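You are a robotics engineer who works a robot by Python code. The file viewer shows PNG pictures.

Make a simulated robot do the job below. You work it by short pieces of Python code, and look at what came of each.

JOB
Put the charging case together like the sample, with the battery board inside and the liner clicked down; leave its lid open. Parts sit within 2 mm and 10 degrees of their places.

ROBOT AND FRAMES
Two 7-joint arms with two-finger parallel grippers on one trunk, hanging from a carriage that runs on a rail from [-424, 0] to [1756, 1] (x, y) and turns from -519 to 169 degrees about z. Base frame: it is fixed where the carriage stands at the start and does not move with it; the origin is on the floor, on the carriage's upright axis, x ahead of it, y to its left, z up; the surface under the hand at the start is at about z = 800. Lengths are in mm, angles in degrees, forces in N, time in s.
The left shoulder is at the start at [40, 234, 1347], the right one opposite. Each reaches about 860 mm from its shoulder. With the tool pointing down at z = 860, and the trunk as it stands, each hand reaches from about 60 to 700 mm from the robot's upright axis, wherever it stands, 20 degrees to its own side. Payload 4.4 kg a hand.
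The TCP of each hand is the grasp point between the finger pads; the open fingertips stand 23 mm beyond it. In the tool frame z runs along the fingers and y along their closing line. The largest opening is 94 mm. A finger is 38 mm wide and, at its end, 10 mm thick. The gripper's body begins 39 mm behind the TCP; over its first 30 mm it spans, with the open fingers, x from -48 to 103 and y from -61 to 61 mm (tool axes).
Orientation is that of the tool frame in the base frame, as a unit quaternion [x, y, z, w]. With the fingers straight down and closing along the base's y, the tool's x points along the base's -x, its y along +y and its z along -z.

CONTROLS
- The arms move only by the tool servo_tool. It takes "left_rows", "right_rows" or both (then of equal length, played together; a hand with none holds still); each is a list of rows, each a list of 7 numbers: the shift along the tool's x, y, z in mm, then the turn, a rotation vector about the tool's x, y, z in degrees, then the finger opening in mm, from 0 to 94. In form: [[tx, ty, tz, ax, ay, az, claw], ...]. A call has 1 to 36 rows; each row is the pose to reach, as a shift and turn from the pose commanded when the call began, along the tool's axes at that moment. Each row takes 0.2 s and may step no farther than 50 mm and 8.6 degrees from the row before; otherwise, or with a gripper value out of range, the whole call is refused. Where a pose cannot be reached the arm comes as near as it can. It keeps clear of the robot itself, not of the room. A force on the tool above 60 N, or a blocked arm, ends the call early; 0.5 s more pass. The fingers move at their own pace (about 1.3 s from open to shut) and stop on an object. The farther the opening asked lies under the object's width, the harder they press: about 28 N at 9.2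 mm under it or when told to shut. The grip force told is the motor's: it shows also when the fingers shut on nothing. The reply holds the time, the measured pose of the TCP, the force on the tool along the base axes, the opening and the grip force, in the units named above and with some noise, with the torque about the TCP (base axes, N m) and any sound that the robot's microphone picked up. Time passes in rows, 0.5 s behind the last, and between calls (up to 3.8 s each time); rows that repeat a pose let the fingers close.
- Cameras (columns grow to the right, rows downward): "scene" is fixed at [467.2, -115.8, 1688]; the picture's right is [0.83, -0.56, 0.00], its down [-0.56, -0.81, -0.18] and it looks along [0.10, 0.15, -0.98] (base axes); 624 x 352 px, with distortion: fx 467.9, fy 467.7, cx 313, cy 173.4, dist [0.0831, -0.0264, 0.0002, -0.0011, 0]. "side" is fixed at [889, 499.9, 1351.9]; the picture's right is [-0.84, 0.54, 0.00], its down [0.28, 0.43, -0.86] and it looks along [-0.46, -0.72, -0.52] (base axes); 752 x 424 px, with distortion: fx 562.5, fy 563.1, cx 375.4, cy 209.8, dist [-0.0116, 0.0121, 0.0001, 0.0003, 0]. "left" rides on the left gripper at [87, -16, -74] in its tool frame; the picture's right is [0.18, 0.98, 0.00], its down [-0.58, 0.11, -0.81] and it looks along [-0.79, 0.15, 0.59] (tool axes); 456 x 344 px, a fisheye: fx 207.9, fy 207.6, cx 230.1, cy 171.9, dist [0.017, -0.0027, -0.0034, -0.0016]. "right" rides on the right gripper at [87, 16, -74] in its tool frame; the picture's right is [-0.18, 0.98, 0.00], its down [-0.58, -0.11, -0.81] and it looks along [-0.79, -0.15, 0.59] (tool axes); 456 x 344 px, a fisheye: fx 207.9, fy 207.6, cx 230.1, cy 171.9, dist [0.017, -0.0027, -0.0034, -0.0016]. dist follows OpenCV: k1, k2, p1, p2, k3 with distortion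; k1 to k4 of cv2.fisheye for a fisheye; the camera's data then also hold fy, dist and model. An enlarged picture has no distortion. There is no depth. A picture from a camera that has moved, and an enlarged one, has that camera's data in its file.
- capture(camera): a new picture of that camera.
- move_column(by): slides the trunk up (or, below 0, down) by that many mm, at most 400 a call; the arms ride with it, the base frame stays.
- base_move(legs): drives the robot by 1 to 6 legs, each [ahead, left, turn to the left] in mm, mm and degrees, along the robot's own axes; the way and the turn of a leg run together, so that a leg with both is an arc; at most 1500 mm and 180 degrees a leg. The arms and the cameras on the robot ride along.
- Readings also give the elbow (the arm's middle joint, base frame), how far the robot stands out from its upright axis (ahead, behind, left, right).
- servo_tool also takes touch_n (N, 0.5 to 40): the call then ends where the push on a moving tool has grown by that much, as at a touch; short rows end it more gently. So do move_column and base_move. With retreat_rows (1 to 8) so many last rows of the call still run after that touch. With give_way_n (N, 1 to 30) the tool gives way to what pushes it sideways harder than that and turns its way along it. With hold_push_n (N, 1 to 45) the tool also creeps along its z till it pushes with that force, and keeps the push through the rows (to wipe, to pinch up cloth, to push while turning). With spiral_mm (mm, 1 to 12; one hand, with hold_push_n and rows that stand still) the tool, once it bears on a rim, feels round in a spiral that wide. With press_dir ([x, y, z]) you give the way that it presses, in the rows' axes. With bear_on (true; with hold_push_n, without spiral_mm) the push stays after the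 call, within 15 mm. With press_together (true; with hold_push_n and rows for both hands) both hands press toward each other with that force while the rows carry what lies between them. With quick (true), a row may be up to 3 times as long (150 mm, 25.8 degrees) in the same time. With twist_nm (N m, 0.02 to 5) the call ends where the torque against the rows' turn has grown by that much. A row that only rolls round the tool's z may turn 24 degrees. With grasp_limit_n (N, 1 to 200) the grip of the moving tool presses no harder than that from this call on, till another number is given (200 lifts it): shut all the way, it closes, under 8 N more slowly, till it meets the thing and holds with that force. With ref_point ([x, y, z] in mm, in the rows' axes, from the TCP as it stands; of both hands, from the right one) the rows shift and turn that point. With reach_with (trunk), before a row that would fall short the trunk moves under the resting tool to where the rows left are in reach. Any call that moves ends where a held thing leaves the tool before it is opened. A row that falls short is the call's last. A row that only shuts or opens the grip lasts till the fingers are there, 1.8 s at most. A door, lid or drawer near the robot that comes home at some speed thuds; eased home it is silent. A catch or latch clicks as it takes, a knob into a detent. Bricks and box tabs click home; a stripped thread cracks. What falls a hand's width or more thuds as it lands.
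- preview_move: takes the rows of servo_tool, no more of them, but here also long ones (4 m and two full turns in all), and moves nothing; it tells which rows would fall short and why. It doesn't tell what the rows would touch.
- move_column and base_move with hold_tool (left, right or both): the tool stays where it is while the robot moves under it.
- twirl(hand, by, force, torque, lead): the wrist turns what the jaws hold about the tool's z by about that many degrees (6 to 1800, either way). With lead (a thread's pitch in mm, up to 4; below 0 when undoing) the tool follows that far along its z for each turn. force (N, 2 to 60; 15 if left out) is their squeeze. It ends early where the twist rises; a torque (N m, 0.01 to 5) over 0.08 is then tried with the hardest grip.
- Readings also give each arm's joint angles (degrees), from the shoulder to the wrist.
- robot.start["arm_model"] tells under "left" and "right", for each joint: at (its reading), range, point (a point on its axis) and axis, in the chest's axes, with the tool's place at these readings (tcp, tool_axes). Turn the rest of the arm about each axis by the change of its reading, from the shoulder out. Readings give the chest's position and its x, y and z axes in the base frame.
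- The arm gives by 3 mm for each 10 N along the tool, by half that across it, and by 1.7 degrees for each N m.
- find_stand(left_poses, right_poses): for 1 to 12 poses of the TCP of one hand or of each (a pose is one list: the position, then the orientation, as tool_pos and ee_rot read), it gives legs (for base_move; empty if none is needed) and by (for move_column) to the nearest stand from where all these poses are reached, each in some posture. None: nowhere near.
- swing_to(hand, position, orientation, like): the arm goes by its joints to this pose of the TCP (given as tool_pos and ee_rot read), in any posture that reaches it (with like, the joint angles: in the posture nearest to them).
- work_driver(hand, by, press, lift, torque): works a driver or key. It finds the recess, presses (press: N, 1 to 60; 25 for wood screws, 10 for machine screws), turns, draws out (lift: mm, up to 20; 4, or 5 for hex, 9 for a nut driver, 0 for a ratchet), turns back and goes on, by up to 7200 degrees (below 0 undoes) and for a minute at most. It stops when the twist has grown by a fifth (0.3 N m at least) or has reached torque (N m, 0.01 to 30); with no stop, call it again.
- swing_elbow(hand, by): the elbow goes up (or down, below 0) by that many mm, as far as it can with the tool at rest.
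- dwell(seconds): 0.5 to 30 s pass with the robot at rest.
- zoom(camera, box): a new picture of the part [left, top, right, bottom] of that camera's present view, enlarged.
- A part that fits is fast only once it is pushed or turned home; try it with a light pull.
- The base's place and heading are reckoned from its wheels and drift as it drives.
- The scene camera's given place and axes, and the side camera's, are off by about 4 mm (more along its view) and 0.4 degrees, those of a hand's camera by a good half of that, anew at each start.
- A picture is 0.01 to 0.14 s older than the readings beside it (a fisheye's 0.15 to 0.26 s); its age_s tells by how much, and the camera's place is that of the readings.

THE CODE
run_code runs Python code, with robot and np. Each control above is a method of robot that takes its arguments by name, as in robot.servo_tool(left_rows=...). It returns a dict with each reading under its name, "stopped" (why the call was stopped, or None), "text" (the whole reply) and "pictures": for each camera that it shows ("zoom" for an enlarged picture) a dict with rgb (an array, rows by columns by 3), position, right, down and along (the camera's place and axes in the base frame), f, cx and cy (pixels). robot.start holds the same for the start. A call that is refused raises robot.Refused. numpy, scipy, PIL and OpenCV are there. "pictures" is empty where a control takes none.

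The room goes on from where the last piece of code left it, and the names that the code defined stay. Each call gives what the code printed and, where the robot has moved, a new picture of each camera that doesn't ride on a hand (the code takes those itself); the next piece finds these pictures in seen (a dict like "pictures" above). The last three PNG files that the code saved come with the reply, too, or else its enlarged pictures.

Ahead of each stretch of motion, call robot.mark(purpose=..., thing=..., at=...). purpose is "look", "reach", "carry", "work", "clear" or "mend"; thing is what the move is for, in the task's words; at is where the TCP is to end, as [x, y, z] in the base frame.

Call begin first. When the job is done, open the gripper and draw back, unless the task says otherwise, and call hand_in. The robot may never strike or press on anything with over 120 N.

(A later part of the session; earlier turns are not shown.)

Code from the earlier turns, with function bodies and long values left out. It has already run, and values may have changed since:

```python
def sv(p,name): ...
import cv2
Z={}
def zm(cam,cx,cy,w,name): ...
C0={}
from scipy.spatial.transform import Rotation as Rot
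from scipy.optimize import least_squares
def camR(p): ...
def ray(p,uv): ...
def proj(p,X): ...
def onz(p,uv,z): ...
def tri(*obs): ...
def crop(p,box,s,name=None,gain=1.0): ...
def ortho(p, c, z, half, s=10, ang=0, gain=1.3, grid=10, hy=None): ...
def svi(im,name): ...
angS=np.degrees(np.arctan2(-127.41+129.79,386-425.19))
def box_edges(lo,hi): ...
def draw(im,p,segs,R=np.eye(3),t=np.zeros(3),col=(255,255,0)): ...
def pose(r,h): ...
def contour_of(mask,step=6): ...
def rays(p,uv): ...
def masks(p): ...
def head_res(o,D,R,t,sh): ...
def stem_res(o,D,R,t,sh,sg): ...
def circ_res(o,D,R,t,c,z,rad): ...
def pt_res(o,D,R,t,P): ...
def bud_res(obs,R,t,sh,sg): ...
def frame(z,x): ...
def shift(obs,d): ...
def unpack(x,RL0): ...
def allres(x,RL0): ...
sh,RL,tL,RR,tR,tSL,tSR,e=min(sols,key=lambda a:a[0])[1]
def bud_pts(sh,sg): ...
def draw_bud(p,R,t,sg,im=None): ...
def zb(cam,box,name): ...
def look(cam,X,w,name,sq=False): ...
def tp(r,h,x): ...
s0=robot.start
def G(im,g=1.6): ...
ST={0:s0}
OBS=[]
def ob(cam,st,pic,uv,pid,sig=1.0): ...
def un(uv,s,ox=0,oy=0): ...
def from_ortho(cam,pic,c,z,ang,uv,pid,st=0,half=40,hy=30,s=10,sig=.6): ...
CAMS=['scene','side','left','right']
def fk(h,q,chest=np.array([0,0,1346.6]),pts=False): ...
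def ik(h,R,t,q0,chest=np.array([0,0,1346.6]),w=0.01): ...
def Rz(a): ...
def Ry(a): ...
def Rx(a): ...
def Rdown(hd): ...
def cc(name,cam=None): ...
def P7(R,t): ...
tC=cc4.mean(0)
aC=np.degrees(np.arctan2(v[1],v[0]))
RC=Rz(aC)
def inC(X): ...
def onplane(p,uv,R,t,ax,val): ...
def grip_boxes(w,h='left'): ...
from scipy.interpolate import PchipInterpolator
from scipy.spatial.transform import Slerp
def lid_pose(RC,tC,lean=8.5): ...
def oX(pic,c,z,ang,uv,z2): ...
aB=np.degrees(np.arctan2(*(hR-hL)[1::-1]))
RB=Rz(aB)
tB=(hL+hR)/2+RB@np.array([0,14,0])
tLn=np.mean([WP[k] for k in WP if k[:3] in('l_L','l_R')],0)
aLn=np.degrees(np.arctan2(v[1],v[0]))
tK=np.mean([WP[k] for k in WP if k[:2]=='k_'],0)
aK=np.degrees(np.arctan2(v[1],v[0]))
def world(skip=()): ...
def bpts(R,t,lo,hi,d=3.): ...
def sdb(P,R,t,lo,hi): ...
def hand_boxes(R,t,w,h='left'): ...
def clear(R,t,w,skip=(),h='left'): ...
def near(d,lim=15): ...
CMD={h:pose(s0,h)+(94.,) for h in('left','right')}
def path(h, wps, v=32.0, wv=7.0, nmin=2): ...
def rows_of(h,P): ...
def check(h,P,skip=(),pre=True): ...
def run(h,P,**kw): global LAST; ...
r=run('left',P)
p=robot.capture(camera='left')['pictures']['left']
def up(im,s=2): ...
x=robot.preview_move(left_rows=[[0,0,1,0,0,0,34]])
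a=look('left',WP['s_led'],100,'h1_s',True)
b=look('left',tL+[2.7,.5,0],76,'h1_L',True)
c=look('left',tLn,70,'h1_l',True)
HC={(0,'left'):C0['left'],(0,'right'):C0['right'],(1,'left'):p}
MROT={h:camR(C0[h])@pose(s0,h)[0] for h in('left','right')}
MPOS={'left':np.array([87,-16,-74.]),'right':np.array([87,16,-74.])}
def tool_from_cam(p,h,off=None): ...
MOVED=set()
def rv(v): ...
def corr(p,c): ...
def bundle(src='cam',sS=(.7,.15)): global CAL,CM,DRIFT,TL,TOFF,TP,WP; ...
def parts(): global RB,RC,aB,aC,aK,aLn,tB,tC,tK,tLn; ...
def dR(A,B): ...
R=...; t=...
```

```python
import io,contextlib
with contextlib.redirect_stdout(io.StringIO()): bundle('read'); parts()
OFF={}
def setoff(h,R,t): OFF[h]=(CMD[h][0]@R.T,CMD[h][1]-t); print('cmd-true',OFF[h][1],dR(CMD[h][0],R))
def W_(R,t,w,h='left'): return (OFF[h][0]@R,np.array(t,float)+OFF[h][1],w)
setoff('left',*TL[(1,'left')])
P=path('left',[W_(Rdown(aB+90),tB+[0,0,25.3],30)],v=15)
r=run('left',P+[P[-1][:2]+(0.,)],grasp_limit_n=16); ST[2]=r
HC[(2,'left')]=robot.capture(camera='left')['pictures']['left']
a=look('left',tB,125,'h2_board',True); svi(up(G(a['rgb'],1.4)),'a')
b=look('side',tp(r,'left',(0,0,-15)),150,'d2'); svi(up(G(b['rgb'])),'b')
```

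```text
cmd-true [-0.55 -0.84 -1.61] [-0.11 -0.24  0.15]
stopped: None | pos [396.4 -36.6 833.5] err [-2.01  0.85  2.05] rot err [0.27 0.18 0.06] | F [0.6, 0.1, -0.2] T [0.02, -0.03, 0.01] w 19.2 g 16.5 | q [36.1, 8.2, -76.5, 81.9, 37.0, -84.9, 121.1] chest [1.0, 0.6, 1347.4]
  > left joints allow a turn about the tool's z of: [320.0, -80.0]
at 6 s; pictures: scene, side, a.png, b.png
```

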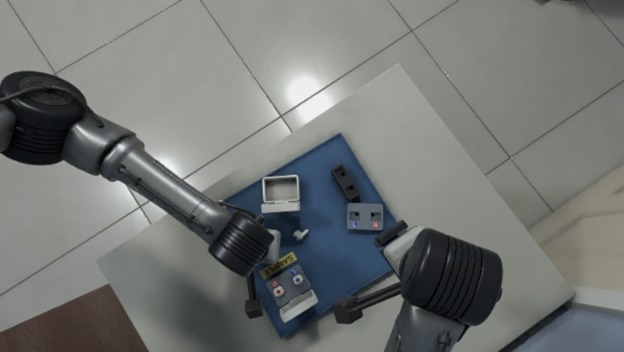

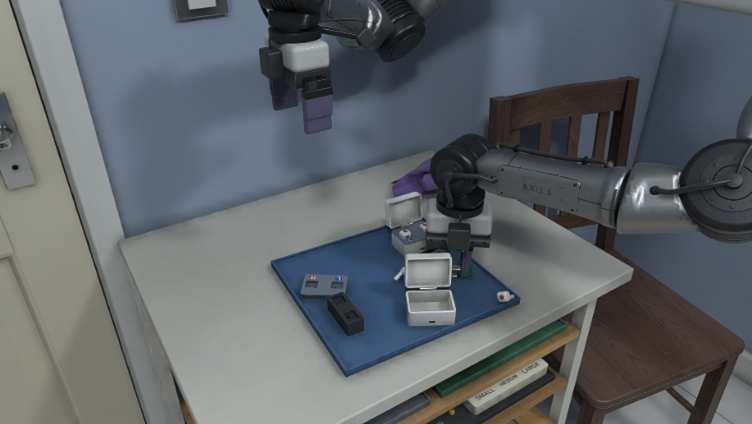

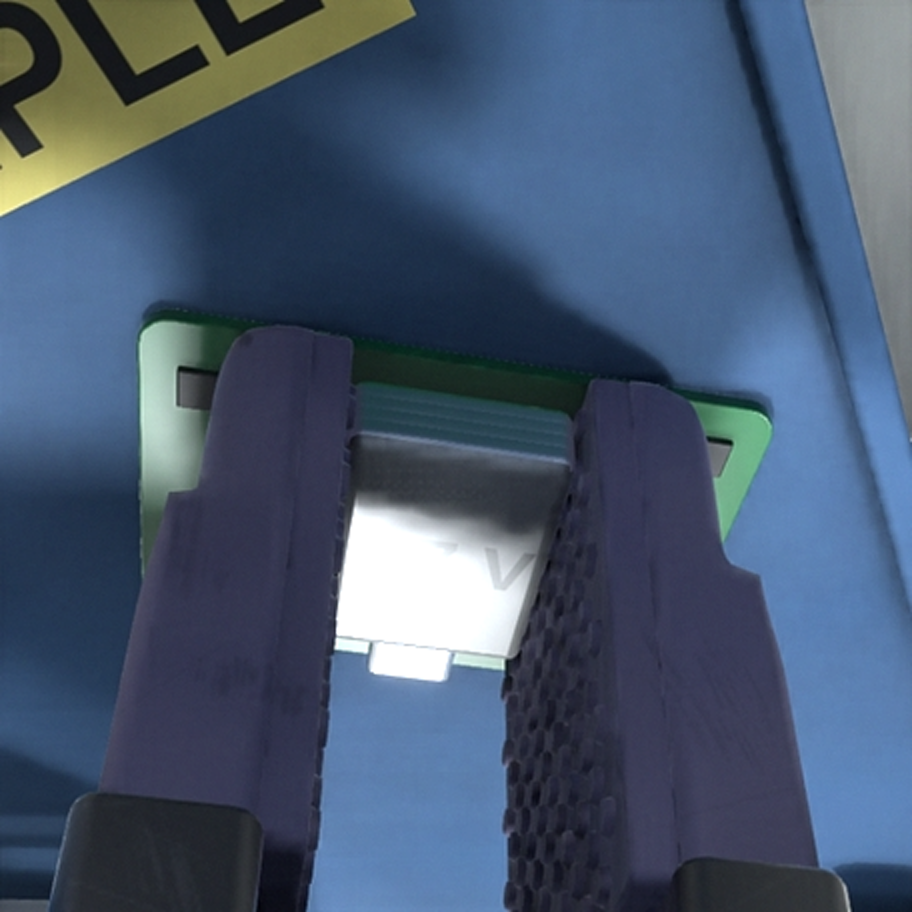

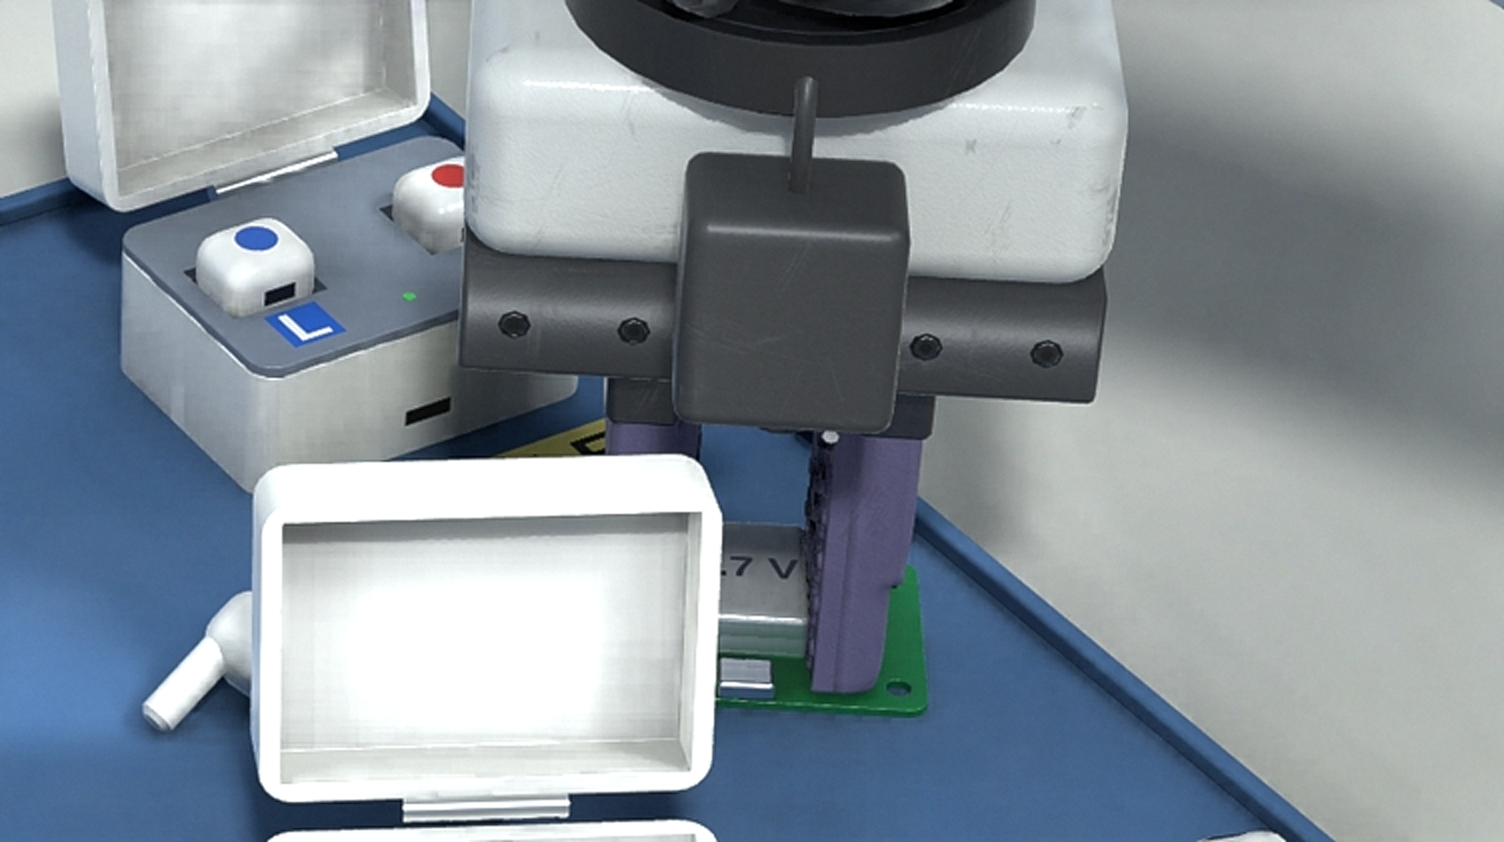

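```python
from scipy.ndimage import map_coordinates
def hcam(p,h='left',R=np.eye(3),t=np.zeros(3)):
    # hand picture with the camera placed on a given tool pose (default: the tool frame itself)
    q=dict(p); q['right'],q['down'],q['along']=MROT[h]@R.T; q['position']=t+R@MPOS[h]; return corr(q,CAL[h])
def hit(o,X,boxes,grow=0.):
    m=np.zeros(len(X),bool)
    for R,t,lo,hi in boxes:
        a=R.T@(o-t); d=(X-o)@R; L=np.linalg.norm(d,axis=1); d=d/L[:,None]+1e-12
        t1=(np.array(lo)-grow-a)/d; t2=(np.array(hi)+grow-a)/d; tn=np.minimum(t1,t2).max(1); tf=np.maximum(t1,t2).min(1)
        m|=(tn<tf)&(tn<L-0.3)&(tn>3)
    return m
def samples(segs,d=1.):
    X=[];T=[]
    for a,b in segs:
        a=np.array(a,float);b=np.array(b,float);L=np.linalg.norm(b-a);n=max(1,int(L/d))
        X+=list(a+(b-a)*((np.arange(n)+.5)/n)[:,None]);T+=[(b-a)/L]*n
    return np.array(X),np.array(T)
def find_edges(p,X,T,rng_mm,occ=(),thr=2.5,feat=None):
    uv=proj(p,X); tt=proj(p,X+T*.1)-uv; tt/=np.linalg.norm(tt,axis=1)[:,None]; nn=np.c_[-tt[:,1],tt[:,0]]
    dep=(X-p['position'])@camR(p)[2]; k=max(2.,rng_mm*p['f']/np.median(dep)); H,Wd=p['rgb'].shape[:2]
    ok=(uv[:,0]>k+2)&(uv[:,0]<Wd-k-3)&(uv[:,1]>k+2)&(uv[:,1]<H-k-3)&~hit(p['position'],X,occ,.7)&(dep>0)
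    s=np.arange(-k,k+.01,.25); im=cv2.GaussianBlur(np.sqrt(p['rgb'].astype(np.float32)/255)*255,(0,0),.8); g=0
    if feat: im=feat(im)[...,None]
    for c in range(im.shape[2]):
        v=0
        for j in(-1.5,0,1.5):
            Q=uv[:,None]+s[None,:,None]*nn[:,None]+j*tt[:,None]
            v=v+map_coordinates(im[...,c],[Q[...,1]+.5*nn[:,1:2],Q[...,0]+.5*nn[:,0:1]],order=1)-map_coordinates(im[...,c],[Q[...,1]-.5*nn[:,1:2],Q[...,0]-.5*nn[:,0:1]],order=1)
        g=g+(v/3)**2
    g=np.sqrt(g); i=(g*np.exp(-.5*(s/k)**2)).argmax(1); ok&=(g[np.arange(len(g)),i]>thr)&(i>0)&(i<len(s)-1)
    return ok,uv+s[i][:,None]*nn,nn
def efit(views,R,t,prior=(3,3,3,3,3,3),rngs=(2,1,.6),name=None,inv=False):
    # views: (picture, segments in the model frame, occluders[, feature]); fits the model's pose
    x=np.zeros(6); S=[samples(v[1]) for v in views]
    def ps(x): return R@rv(x[3:]),t+R@x[:3]
    for rg in rngs:
        Rn,tn=ps(x); E=[find_edges(v[0],X@Rn.T+tn,T@Rn.T,rg,v[2],feat=v[3] if len(v)>3 else None) for v,(X,T) in zip(views,S)]
        def f(x):
            Rn,tn=ps(x); return np.concatenate([((proj(v[0],X[ok]@Rn.T+tn)-e[ok])*nn[ok]).sum(1)/.8 for v,(X,T),(ok,e,nn) in zip(views,S,E) if ok.any()])
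        for _ in range(4):
            r0=f(x); wt=1/np.sqrt(1+(r0/max(.7,1.5*np.median(np.abs(r0))))**2)
            s=least_squares(lambda x:np.r_[f(x)*wt,x/np.array(prior)],x); x=s.x
    Rn,tn=ps(x); print('  efit n',[int(e[0].sum()) for e in E],'med res',round(float(np.median(np.abs(f(x))))*.8,2),'dx',x,'sd',np.sqrt(np.diag(np.linalg.inv(s.jac.T@s.jac))))
    if name:
        ims=[]
        for v,(ok,e,nn) in zip(views,E):
            p=v[0]; H,Wd=p['rgb'].shape[:2]; sc_=700/H; q=crop(p,(0,0,Wd,H),sc_,gain=1.4); im=draw(q['rgb'].copy(),q,[(np.array(a,float),np.array(b,float)) for a,b in v[1]],Rn,tn)
            for u in e[ok]: cv2.circle(im,tuple(np.round(((u+.5)*sc_-.5)*16).astype(int)),16,(255,0,0),-1,cv2.LINE_AA,4)
            ims.append(im[:699])
        svi(np.hstack(ims),name)
    return Rn,tn
def rect(x0,x1,y0,y1,z,r=0.,sides='fblr'):
    d={'f':((x0+r,y0,z),(x1-r,y0,z)),'b':((x0+r,y1,z),(x1-r,y1,z)),'l':((x0,y0+r,z),(x0,y1-r,z)),'r':((x1,y0+r,z),(x1,y1-r,z))}; return [d[k] for k in sides]
def circ(cx,cy,z,r,n=12):
    a=np.linspace(0,2*np.pi,n+1); r=r/np.cos(np.pi/n); Q=np.c_[cx+r*np.cos(a),cy+r*np.sin(a),0*a+z]; return list(zip(Q[:-1],Q[1:]))
def tloc(k,sx,sy,w=0): return np.array((sx*TP[0],sy*(w/2+TP[1]),TP[2]) if k=='pad' else (sx*TP[3],sy*TP[4 if k=='s1' else 5],TP[6]))
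def station(r,fixed=(),hand=(),h='left'):
    R0,t0=pose(r,h)
    def f(x):
        R=rv(x[3:])@R0;t=t0+x[:3]
        return np.concatenate([(proj(cc(n),R@X+t)[0]-uv)/.7 for n,uv,X in fixed]+[(proj(hcam(Z[n],h,R,t),X)[0]-uv)/1. for n,uv,X in hand]+[x/[1,1,1,.2,.2,.2]])
    s=least_squares(f,np.zeros(6)); print('true-read',s.x,'res',s.fun[:-6]); return rv(s.x[3:])@R0,t0+s.x[:3]
def blob(p,X,kind,rad=25):
    u,v=proj(p,X)[0]; im=cv2.GaussianBlur(p['rgb'].astype(np.float32),(0,0),.7); r,g,b=im[...,0],im[...,1],im[...,2]
    F={'g':g-(r+b)/2,'r':r-(g+b)/2,'b':b-(r+g)/2}[kind]; yy,xx=np.mgrid[:F.shape[0],:F.shape[1]]; near_=np.hypot(xx-u,yy-v)<rad
    m=(F>F[near_].max()*.55).astype(np.uint8); n,lab,st_,cen=cv2.connectedComponentsWithStats(m); k=lab.ravel()[np.where(near_,F,-1e9).argmax()]; return cen[k]
a=look('left',WP['s_led'],100,'h2_s',True); c=look('left',tLn,70,'h2_l',True); R,t=pose(r,'left')
hand=[('h2_board',un((416,15),2),WP['y1']),('h2_s',blob(hcam(a,'left',R,t),WP['s_led'],'g'),WP['s_led']),('h2_l',blob(hcam(c,'left',R,t),WP['l_led'],'g'),WP['l_led'])]
fixed=[('d2',un(uv,2),tloc(k,-1,sy,19.2)) for k,sy,uv in [('s2',-1,(514.5,324)),('s1',-1,(634,330)),('s1',1,(925.5,346.5)),('s2',1,(1046.5,353)),('pad',1,(812,690))]]
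R2,t2=station(r,fixed,hand); Rc,tc=tool_from_cam(HC[(2,'left')],'left'); print('true-cam',t2-tc,dR(R2,Rc)); Rc,tc=tool_from_cam(HC[(1,'left')],'left'); print('st1 true-cam',TL[(1,'left')][1]-tc,dR(TL[(1,'left')][0],Rc))
occ=hand_boxes(R2,t2,20.5)[:-1]+[world()['lid']]
BH=rect(-28.5,28.5,-19.5,19.5,0,3,'blr')+rect(-4.5,4.5,-19.5,-12.5,3.2,.6,'f'); BS=rect(-28.5,28.5,-19.5,19.5,0,3,'r')+rect(-28.5,28.5,-19.5,19.5,-1.6,3,'f')+circ(24,-14,0,2)
Rb,tb=efit([(hcam(Z['h2_board'],'left',R2,t2),BH,occ),(cc('d2'),BS,occ)],RB,tB+RB@[1.5,0,0],prior=(3,3,.2,.2,.2,2),name='a')
print('board moved',RB.T@(tb-tB),'tool in board',Rb.T@(t2-tb),dR(R2,Rb@Rdown(90)))
```

```text
true-read [ 0.97 -0.76 -2.07  0.16  0.04  0.14] res [-1.02  0.64 -0.89  0.83  0.08 -0.01  0.22 -0.12  1.01  0.67 -2.5  -0.59  1.91  0.85  0.4  -1.93]
true-cam [-0.2  -1.09 -1.97] [0.26 0.04 0.21]
st1 true-cam [ 0.11 -0.67  0.67] [-0.27  0.12 -0.06]
  efit n [65, 74] med res 0.25 dx [-0.61 -0.11  0.42 -0.   -0.07  0.06] sd [0.03 0.06 0.05 0.14 0.15 0.13]
board moved [ 0.89 -0.11  0.42] tool in board [-0.07  1.69 23.26] [ 0.27 -0.06  0.3 ]
at 6 s; pictures: a.png
```

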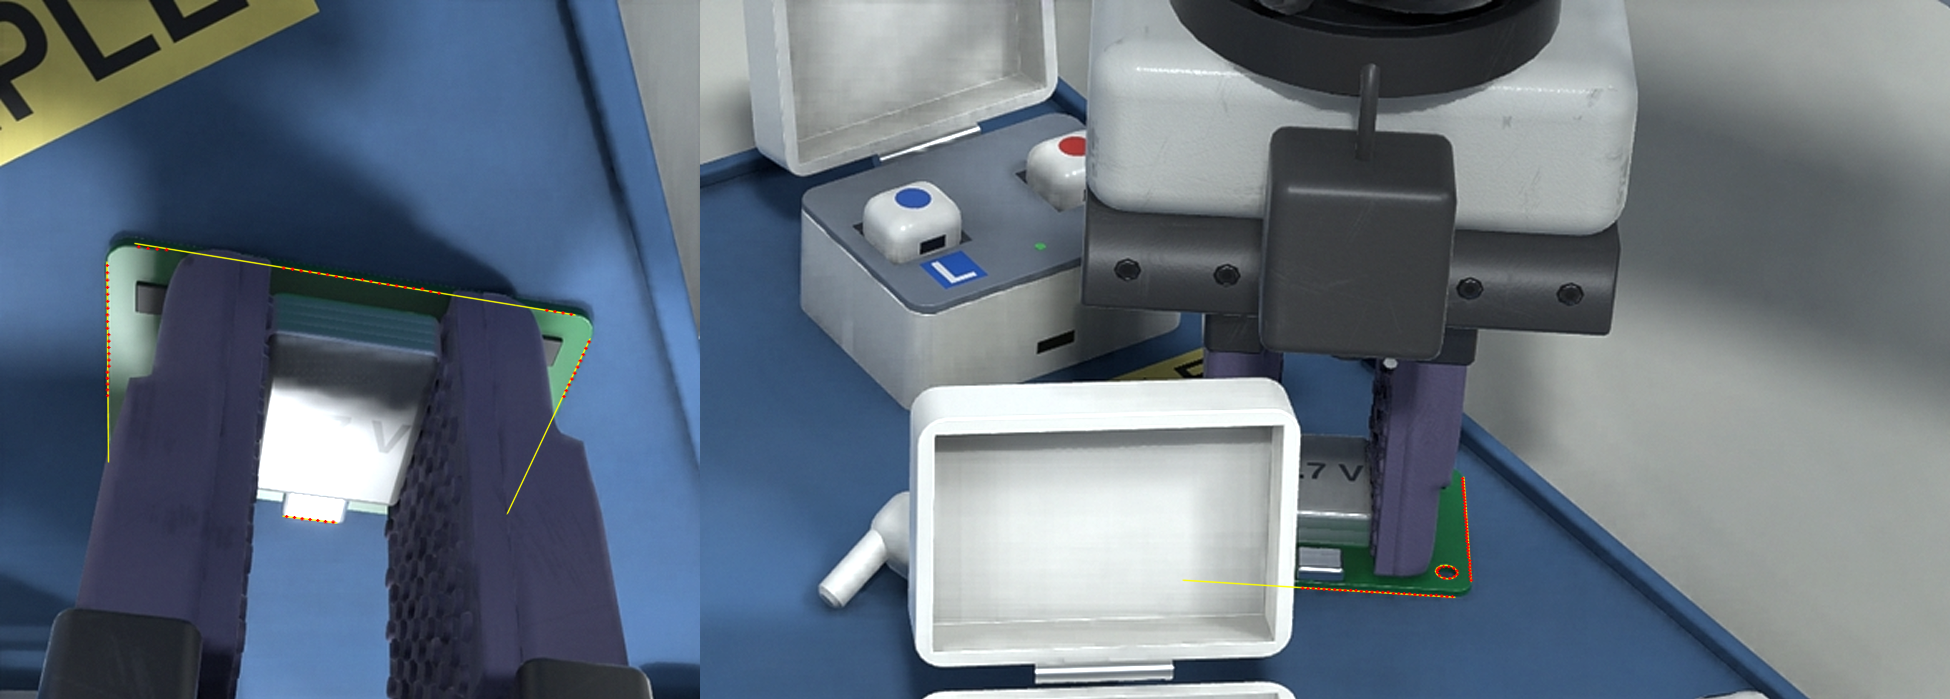

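```python
for (n,uv,X),pid in zip(hand,['y1','s_led','l_led']): ob('left',2,n,uv,pid,.7)
for k,sy,uv in [('s2',-1,(514.5,324)),('s1',-1,(634,330)),('s1',1,(925.5,346.5)),('s2',1,(1046.5,353)),('pad',1,(812,690))]: ob('side',2,'d2',un(uv,2),('T','left',k,-1,sy),.7)
ob('left',2,'h2_board',un((351,339),2),('T','left','pad',1,-1),.8);ob('left',2,'h2_board',un((593,381),2),('T','left','pad',1,1),.8)
hs=hcam(Z['h2_s'],'left',R2,t2)
for pid,k in [('s_L','b'),('s_R','r')]:
    uv=blob(hs,WP[pid],k); print(uv,proj(hs,WP[pid])); ob('left',2,'h2_s',uv,pid,1)
bundle('read'); parts()
R2,t2=TL[(2,'left')]
Rb,tb=efit([(hcam(Z['h2_board'],'left',R2,t2),BH,occ),(cc('d2'),BS,occ)],RB,tB+RB@[1,0,0],prior=(3,3,.2,.2,.2,2))
print('board moved',RB.T@(tb-tB),'tool in board',Rb.T@(t2-tb),dR(R2,Rb@Rdown(90)))
svi(np.hstack([up(G(Z['h2_s']['rgb'],1.4)),up(G(Z['h2_l']['rgb'],1.4))]),'a')
```

```text
[ 54.86 293.46] [[ 59.53 295.57]]
[232.94 117.96] [[237.81 125.2 ]]
  res left 0 l_Lfi [0.08 2.07]
  res right 0 l_Rbi [0.31 1.82]
read cost 71.7 356 T [ 18.66   1.    22.7   26.73  21.62  39.41 -48.5 ] drift [0. 0. 0.]
scene [ 0.71 -1.82  1.91  0.02 -0.01 -0.26  0.02 -0.07 -0.07]
side [-0.34 -0.39 -0.17 -0.04 -0.08 -0.09  0.11  0.06 -0.14]
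left [ 3.15 -0.74 -1.87  0.05  0.02 -0.08 -0.39 -0.33 -0.63]
right [ 0.27  0.42 -0.62 -0.12 -0.18 -0.05  0.14  0.05 -0.28]
(0, 'left') [-0.45  0.24 -0.17  0.11 -0.01  0.05  0.07] true-read [-0.45  0.24 -0.17]
(0, 'right') [-0.53 -0.24  0.32  0.05 -0.07 -0.02 -0.13] true-read [-0.53 -0.24  0.32]
(1, 'left') [ 0.17  0.39  1.06 -0.22  0.28 -0.19  0.43] true-read [0.17 0.39 1.06]
(2, 'left') [ 0.75 -0.44 -1.4   0.15  0.03  0.03  0.03] true-read [ 0.75 -0.44 -1.4 ]
board [398.63 -36.43 808.32] 141.37953436677 48.00341174130287
case [492.31  24.08 830.74] 149.99467202667148
liner [ 593.5  -104.61  817.56] -35.90945965103446
block [599.61 -31.79 828.56] -93.44150580402237 label z [np.float64(808.48), np.float64(806.46), np.float64(806.64)]
  efit n [60, 75] med res 0.31 dx [-0.13 -0.33  0.52 -0.01 -0.11  0.03] sd [0.04 0.06 0.05 0.14 0.15 0.13]
board moved [ 0.87 -0.33  0.52] tool in board [-0.04  1.73 23.26] [ 0.23 -0.1   0.21]
at 6 s; pictures: a.png
```

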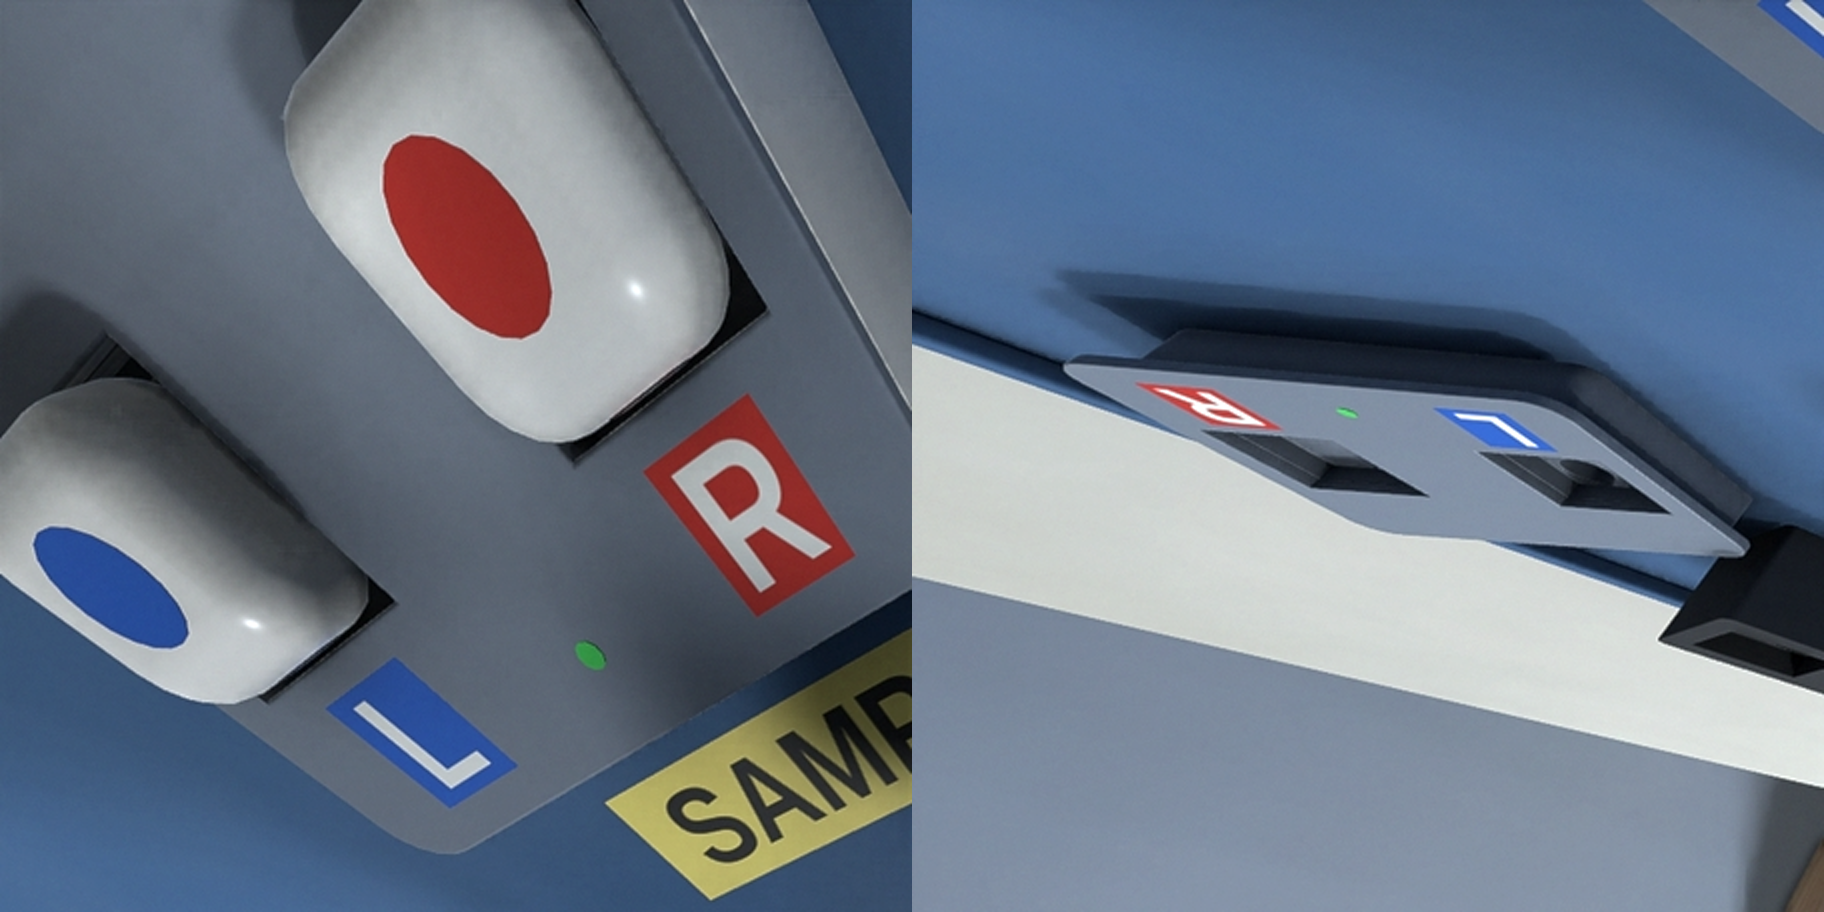

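```python
for n in ['h1_board','h1_s','h1_l','h2_board','h2_s','h2_l']: print(n,Z[n]['position'],np.round(Z[n]['along']*1000,1),Z[n]['f'],Z[n]['cx'],Z[n]['cy'])
print(HC[(1,'left')]['position'],HC[(2,'left')]['position'])
a=look('left',tp(r,'left',(0,0,24)),125,'tmp',True); print(a['f'],a['cx'],a['cy'])
for st in (0,1,2):
    R,t=fk('left',np.array(ST[st]['left_joint angles']),np.array([0,0,1347.4])); print('fk-read',t-ST[st]['left_tool_pos'],dR(R,pose(ST[st],'left')[0]))
for n,st in [('h1_board',1),('h2_board',2)]:
    uv=[o[3] for o in OBS if o[4]=='y1' and o[1]==st][0]; print(onz(hcam(Z[n],'left',*TL[(st,'left')]),uv,806.55))
print(onz(cc('s_board'),(219,292.5),806.55),WP['y2'],WP['y3'])
c=(WP['y2']+WP['y1'])/2+[0,25,0]
svi(np.hstack([ortho(q,c,806.55,50,s=6,ang=176.4,hy=50) for q in [cc('s_board'),hcam(Z['h1_board'],'left',*TL[(1,'left')]),hcam(Z['h2_board'],'left',*TL[(2,'left')])]]),'a')
```

```text
h1_board [ 357.6 -113.2  937.8] [ 377.9  714.5 -588.9] 621.0 232.9 485.7
h1_s [ 357.6 -113.2  937.8] [ 377.9  714.5 -588.9] 447.9 526.9 619.2
h1_l [ 357.6 -113.2  937.8] [ 377.9  714.5 -588.9] 464.4 864.0 323.8
h2_board [ 355.9 -114.4  907.3] [ 376.   712.9 -591.9] 672.3 238.7 389.4
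h2_s [ 355.9 -114.4  907.3] [ 376.   712.9 -591.9] 420.6 597.9 580.9
h2_l [ 355.9 -114.4  907.3] [ 376.   712.9 -591.9] 434.4 871.7 236.1
[ 357.6 -113.2  937.8] [ 355.9 -114.4  907.3]
672.9 224.7 387.4
fk-read [-0.18 -0.19  1.03] [ 0.01  0.12 -0.07]
fk-read [-0.09 -0.97  0.07] [-0.07  0.18 -0.03]
fk-read [ 1.33 -0.93 -0.16] [-0.23  0.01  0.06]
[376.49 -78.22 806.55]
[376.48 -77.58 806.55]
[376.24 -78.54 806.55] [446.32 -82.41 806.46] [445.38 -98.28 806.64]
at 6 s; pictures: a.png
```

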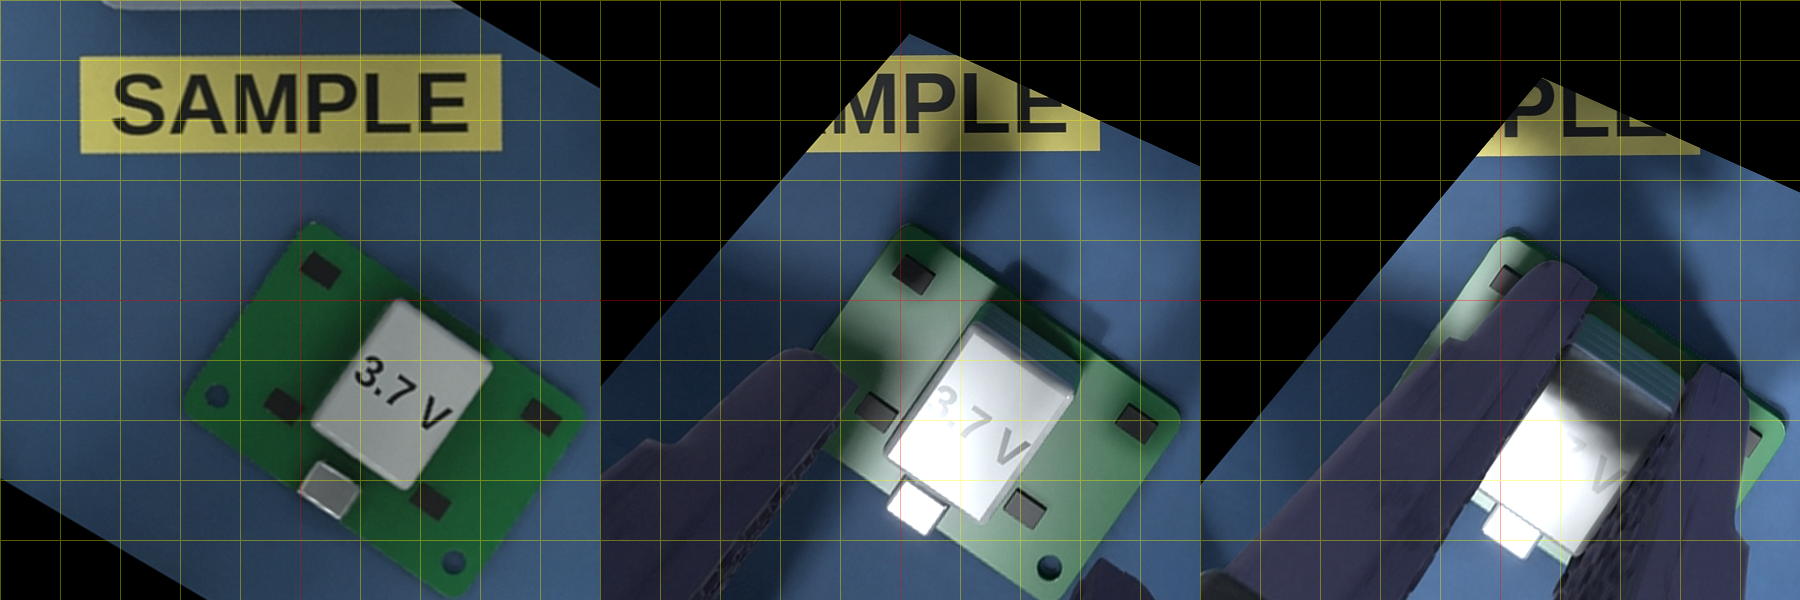

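```python
OBS[:]=[o for o in OBS if not(o[0]=='side' and o[1]==1)]
for pid,a,b,h1,h2 in [('s_Lfo',(154,505),(156,505),(416,672),(450,809)),('s_Lfi',(254,505),(257,505),(479,629),(518,766)),('s_Lbo',(154,406),(156,405),(323,573),(326,708)),('s_Lbi',(254,406),(257,405),(389,521),(396,657)),
   ('s_Rfi',(545,506),(549,505),(692,480),(757,617)),('s_Rfo',(645,506),(650,505),(775,423),(856,555)),('s_Rbi',(545,406),(549,405),(610,348),(643,470)),('s_Rbo',(645,406),(650,405),(699,278),(750,394))]:
    from_ortho('scene','s_sample',(405.6,-128.6),833.5,angS,a,pid);from_ortho('side','d_sample',(405.6,-128.6),833.5,angS,b,pid)
    ob('left',1,'h1_s',un(h1,2),pid,.6);ob('left',2,'h2_s',un(h2,2),pid,.6)
ob('left',2,'h2_s',un((710,900),2),'y2',.6);ob('left',2,'h2_s',un((605,803),2),'y3',.6)
for pid,uv in [('l_Lfi',(1479,452)),('l_Lbo',(1672,514)),('l_Lbi',(1561,506)),('l_Rbi',(1428,496)),('l_Rfo',(1205,430))]: ob('left',2,'h2_l',un(uv,2,456),pid,.8)
bundle('read'); parts()
R2,t2=TL[(2,'left')]
Rb,tb=efit([(hcam(Z['h2_board'],'left',R2,t2),BH,occ),(cc('d2'),BS,occ)],RB,tB+RB@[1,0,0],prior=(3,3,.2,.2,.2,2))
print('board moved',RB.T@(tb-tB),'tool in board',Rb.T@(t2-tb),dR(R2,Rb@Rdown(90)))
```

```text
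res left 0 l_Lfi [0.08 2.14]
  res right 0 l_Rbi [0.28 2.03]
read cost 55.6 424 T [ 18.57   0.93  22.71  26.56  21.57  39.31 -48.54] drift [-0.  0.  0.]
scene [ 2.22 -0.51  1.05  0.06 -0.1  -0.22  0.08 -0.05  0.07]
side [-0.55 -0.37 -0.23 -0.06 -0.08 -0.07  0.1   0.03 -0.14]
left [ 3.34 -0.18 -1.87  0.03  0.05 -0.02  0.04 -0.01 -0.03]
right [ 0.26  0.68 -0.36 -0.07 -0.17 -0.05  0.12  0.04 -0.2 ]
(0, 'left') [-0.12  0.4  -0.25  0.02  0.03  0.05 -0.07] true-read [-0.12  0.4  -0.25]
(0, 'right') [-0.3   0.08  0.18  0.05 -0.09 -0.06 -0.12] true-read [-0.3   0.08  0.18]
(1, 'left') [-0.38  0.12  2.13  0.1   0.12 -0.12  0.39] true-read [-0.38  0.12  2.13]
(2, 'left') [ 0.74 -0.56 -1.84 -0.07 -0.04  0.    0.15] true-read [ 0.74 -0.56 -1.84]
board [398.87 -35.94 808.24] 141.35436492248158 48.045514927345415
case [492.68  24.49 830.71] 149.9644141239667
liner [ 593.8  -104.23  817.53] -35.90187807460072
block [599.92 -31.47 828.51] -93.4691116853498 label z [np.float64(807.24), np.float64(806.76), np.float64(806.72)]
  efit n [61, 75] med res 0.25 dx [-0.41  0.16  0.07 -0.03  0.01  0.54] sd [0.04 0.07 0.05 0.18 0.15 0.14]
board moved [0.59 0.16 0.07] tool in board [ 0.02  1.86 23.35] [ 0.06 -0.07 -0.3 ]
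at 6 s; pictures: none, as the robot has not moved
```

```python
def path(h,wps,v=32.,wv=7.,nmin=3):
    W=[CMD[h]]+[(R,np.array(t,float),float(w)) for R,t,w in wps]
    d=[max(np.linalg.norm(b[1]-a[1])/v,np.degrees(Rot.from_matrix(a[0].T@b[0]).magnitude())/wv,1e-3) for a,b in zip(W,W[1:])]
    s=np.r_[0,np.cumsum(d)]; n=nmin
    while True:
        vel=np.array([min(1,(i+1)/3.,[.04,.25,.6,1][min(3,n-1-i)]) for i in range(n)])
        if vel.sum()>=s[-1]: break
        n+=1
    u=np.clip(np.cumsum(vel)/vel.sum()*s[-1],0,s[-1])
    Pp=PchipInterpolator(s,np.array([np.r_[x[1],x[2]] for x in W]))(u); Rs=Slerp(s,Rot.from_matrix([x[0] for x in W]))(u).as_matrix()
    return [(R,p[:3],float(np.clip(p[3],0,94))) for R,p in zip(Rs,Pp)]
GB=(Rb.T@R2,Rb.T@(t2-tb))
def tool_for(Gr,R,t): return R@Gr[0],np.array(t)+R@Gr[1]
OFF['left']=(np.eye(3),np.array([.5,-.3,0]))
Rt,tt=tool_for(GB,RC,tC+RC@[0,-.6,6.5])
P=path('left',[W_(R2,t2+[-1,-1,45],0),W_(R2,t2+[14,12,90],0),W_(Rt,tt+[-8,-3,62],0),W_(Rt,tt+[0.5,1,28],0),W_(Rt,tt,0)],v=24)
check('left',P,skip=('mat','table','rimN'))
def held_clear(P,Gr,lo,hi,skip=()):
    m={}
    for R,t,w in P:
        Ro=R@Gr[0].T; Q=bpts(Ro,t-Ro@Gr[1],lo,hi)
        for k,o in world(skip).items(): m[k]=min(m.get(k,1e9),sdb(Q,*o).min())
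    print('held part clear',near(m,25)); return m
m=held_clear(P[1:-5],GB,(-28.5,-19.5,-1.6),(28.5,19.5,0)); print(np.array([p[1] for p in P]))
assert m['lid']>7
robot.mark(purpose='carry',thing='battery board',at=[float(x) for x in tt-[0,0,25]])
r=run('left',P); ST[3]=r
HC[(3,'left')]=p=robot.capture(camera='left')['pictures']['left']
a=look('left',tC,150,'h3',True); svi(np.hstack([up(G(a['rgb'],1.2)),np.pad(up(p['rgb']),((0,224),(0,0),(0,0)))]),'a')
b=look('side',tC+[0,0,28],170,'d3'); svi(up(G(b['rgb'],1.3)),'b'); c=look('scene',tC,104,'s3'); svi(up(c['rgb']),'c')
```

```text
14 rows; max step 27.0 clear {'lid': 6.9, 'wallB': 6.9, 'wallF': 7.6, 'wallL': 20.5, 'wallR': 21.6}
every row is in reach
held part clear {'lid': 15.9, 'rimN': 20.0, 'mat': 23.0}
[[397.67 -37.87 839.16]
 [396.87 -38.33 854.28]
 [396.64 -38.46 876.18]
 [400.58 -34.88 901.78]
 [409.5  -27.19 920.73]
 [423.22 -17.28 922.01]
 [445.57  -2.95 922.32]
 [468.62  11.08 922.5 ]
 [484.02  19.85 922.56]
 [491.18  23.26 905.73]
 [493.02  24.07 880.56]
 [492.8   23.63 867.13]
 [492.58  23.19 861.47]
 [492.53  23.11 860.56]]
stopped: None | pos [493.2  24.2 860.5] err [ 0.67  1.09 -0.06] rot err [ 0.03  0.12 -0.18] | F [0.5, -0.2, -0.1] T [0.01, 0.03, -0.01] w 19.1 g 16.2 | q [42.6, 11.7, -70.3, 74.7, 43.6, -84.2, 116.7] chest [0.9, 0.5, 1347.2]
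  > left joints allow a turn about the tool's z of: [300.0, -80.0]
at 9 s; pictures: scene, side, a.png, b.png, c.png
```

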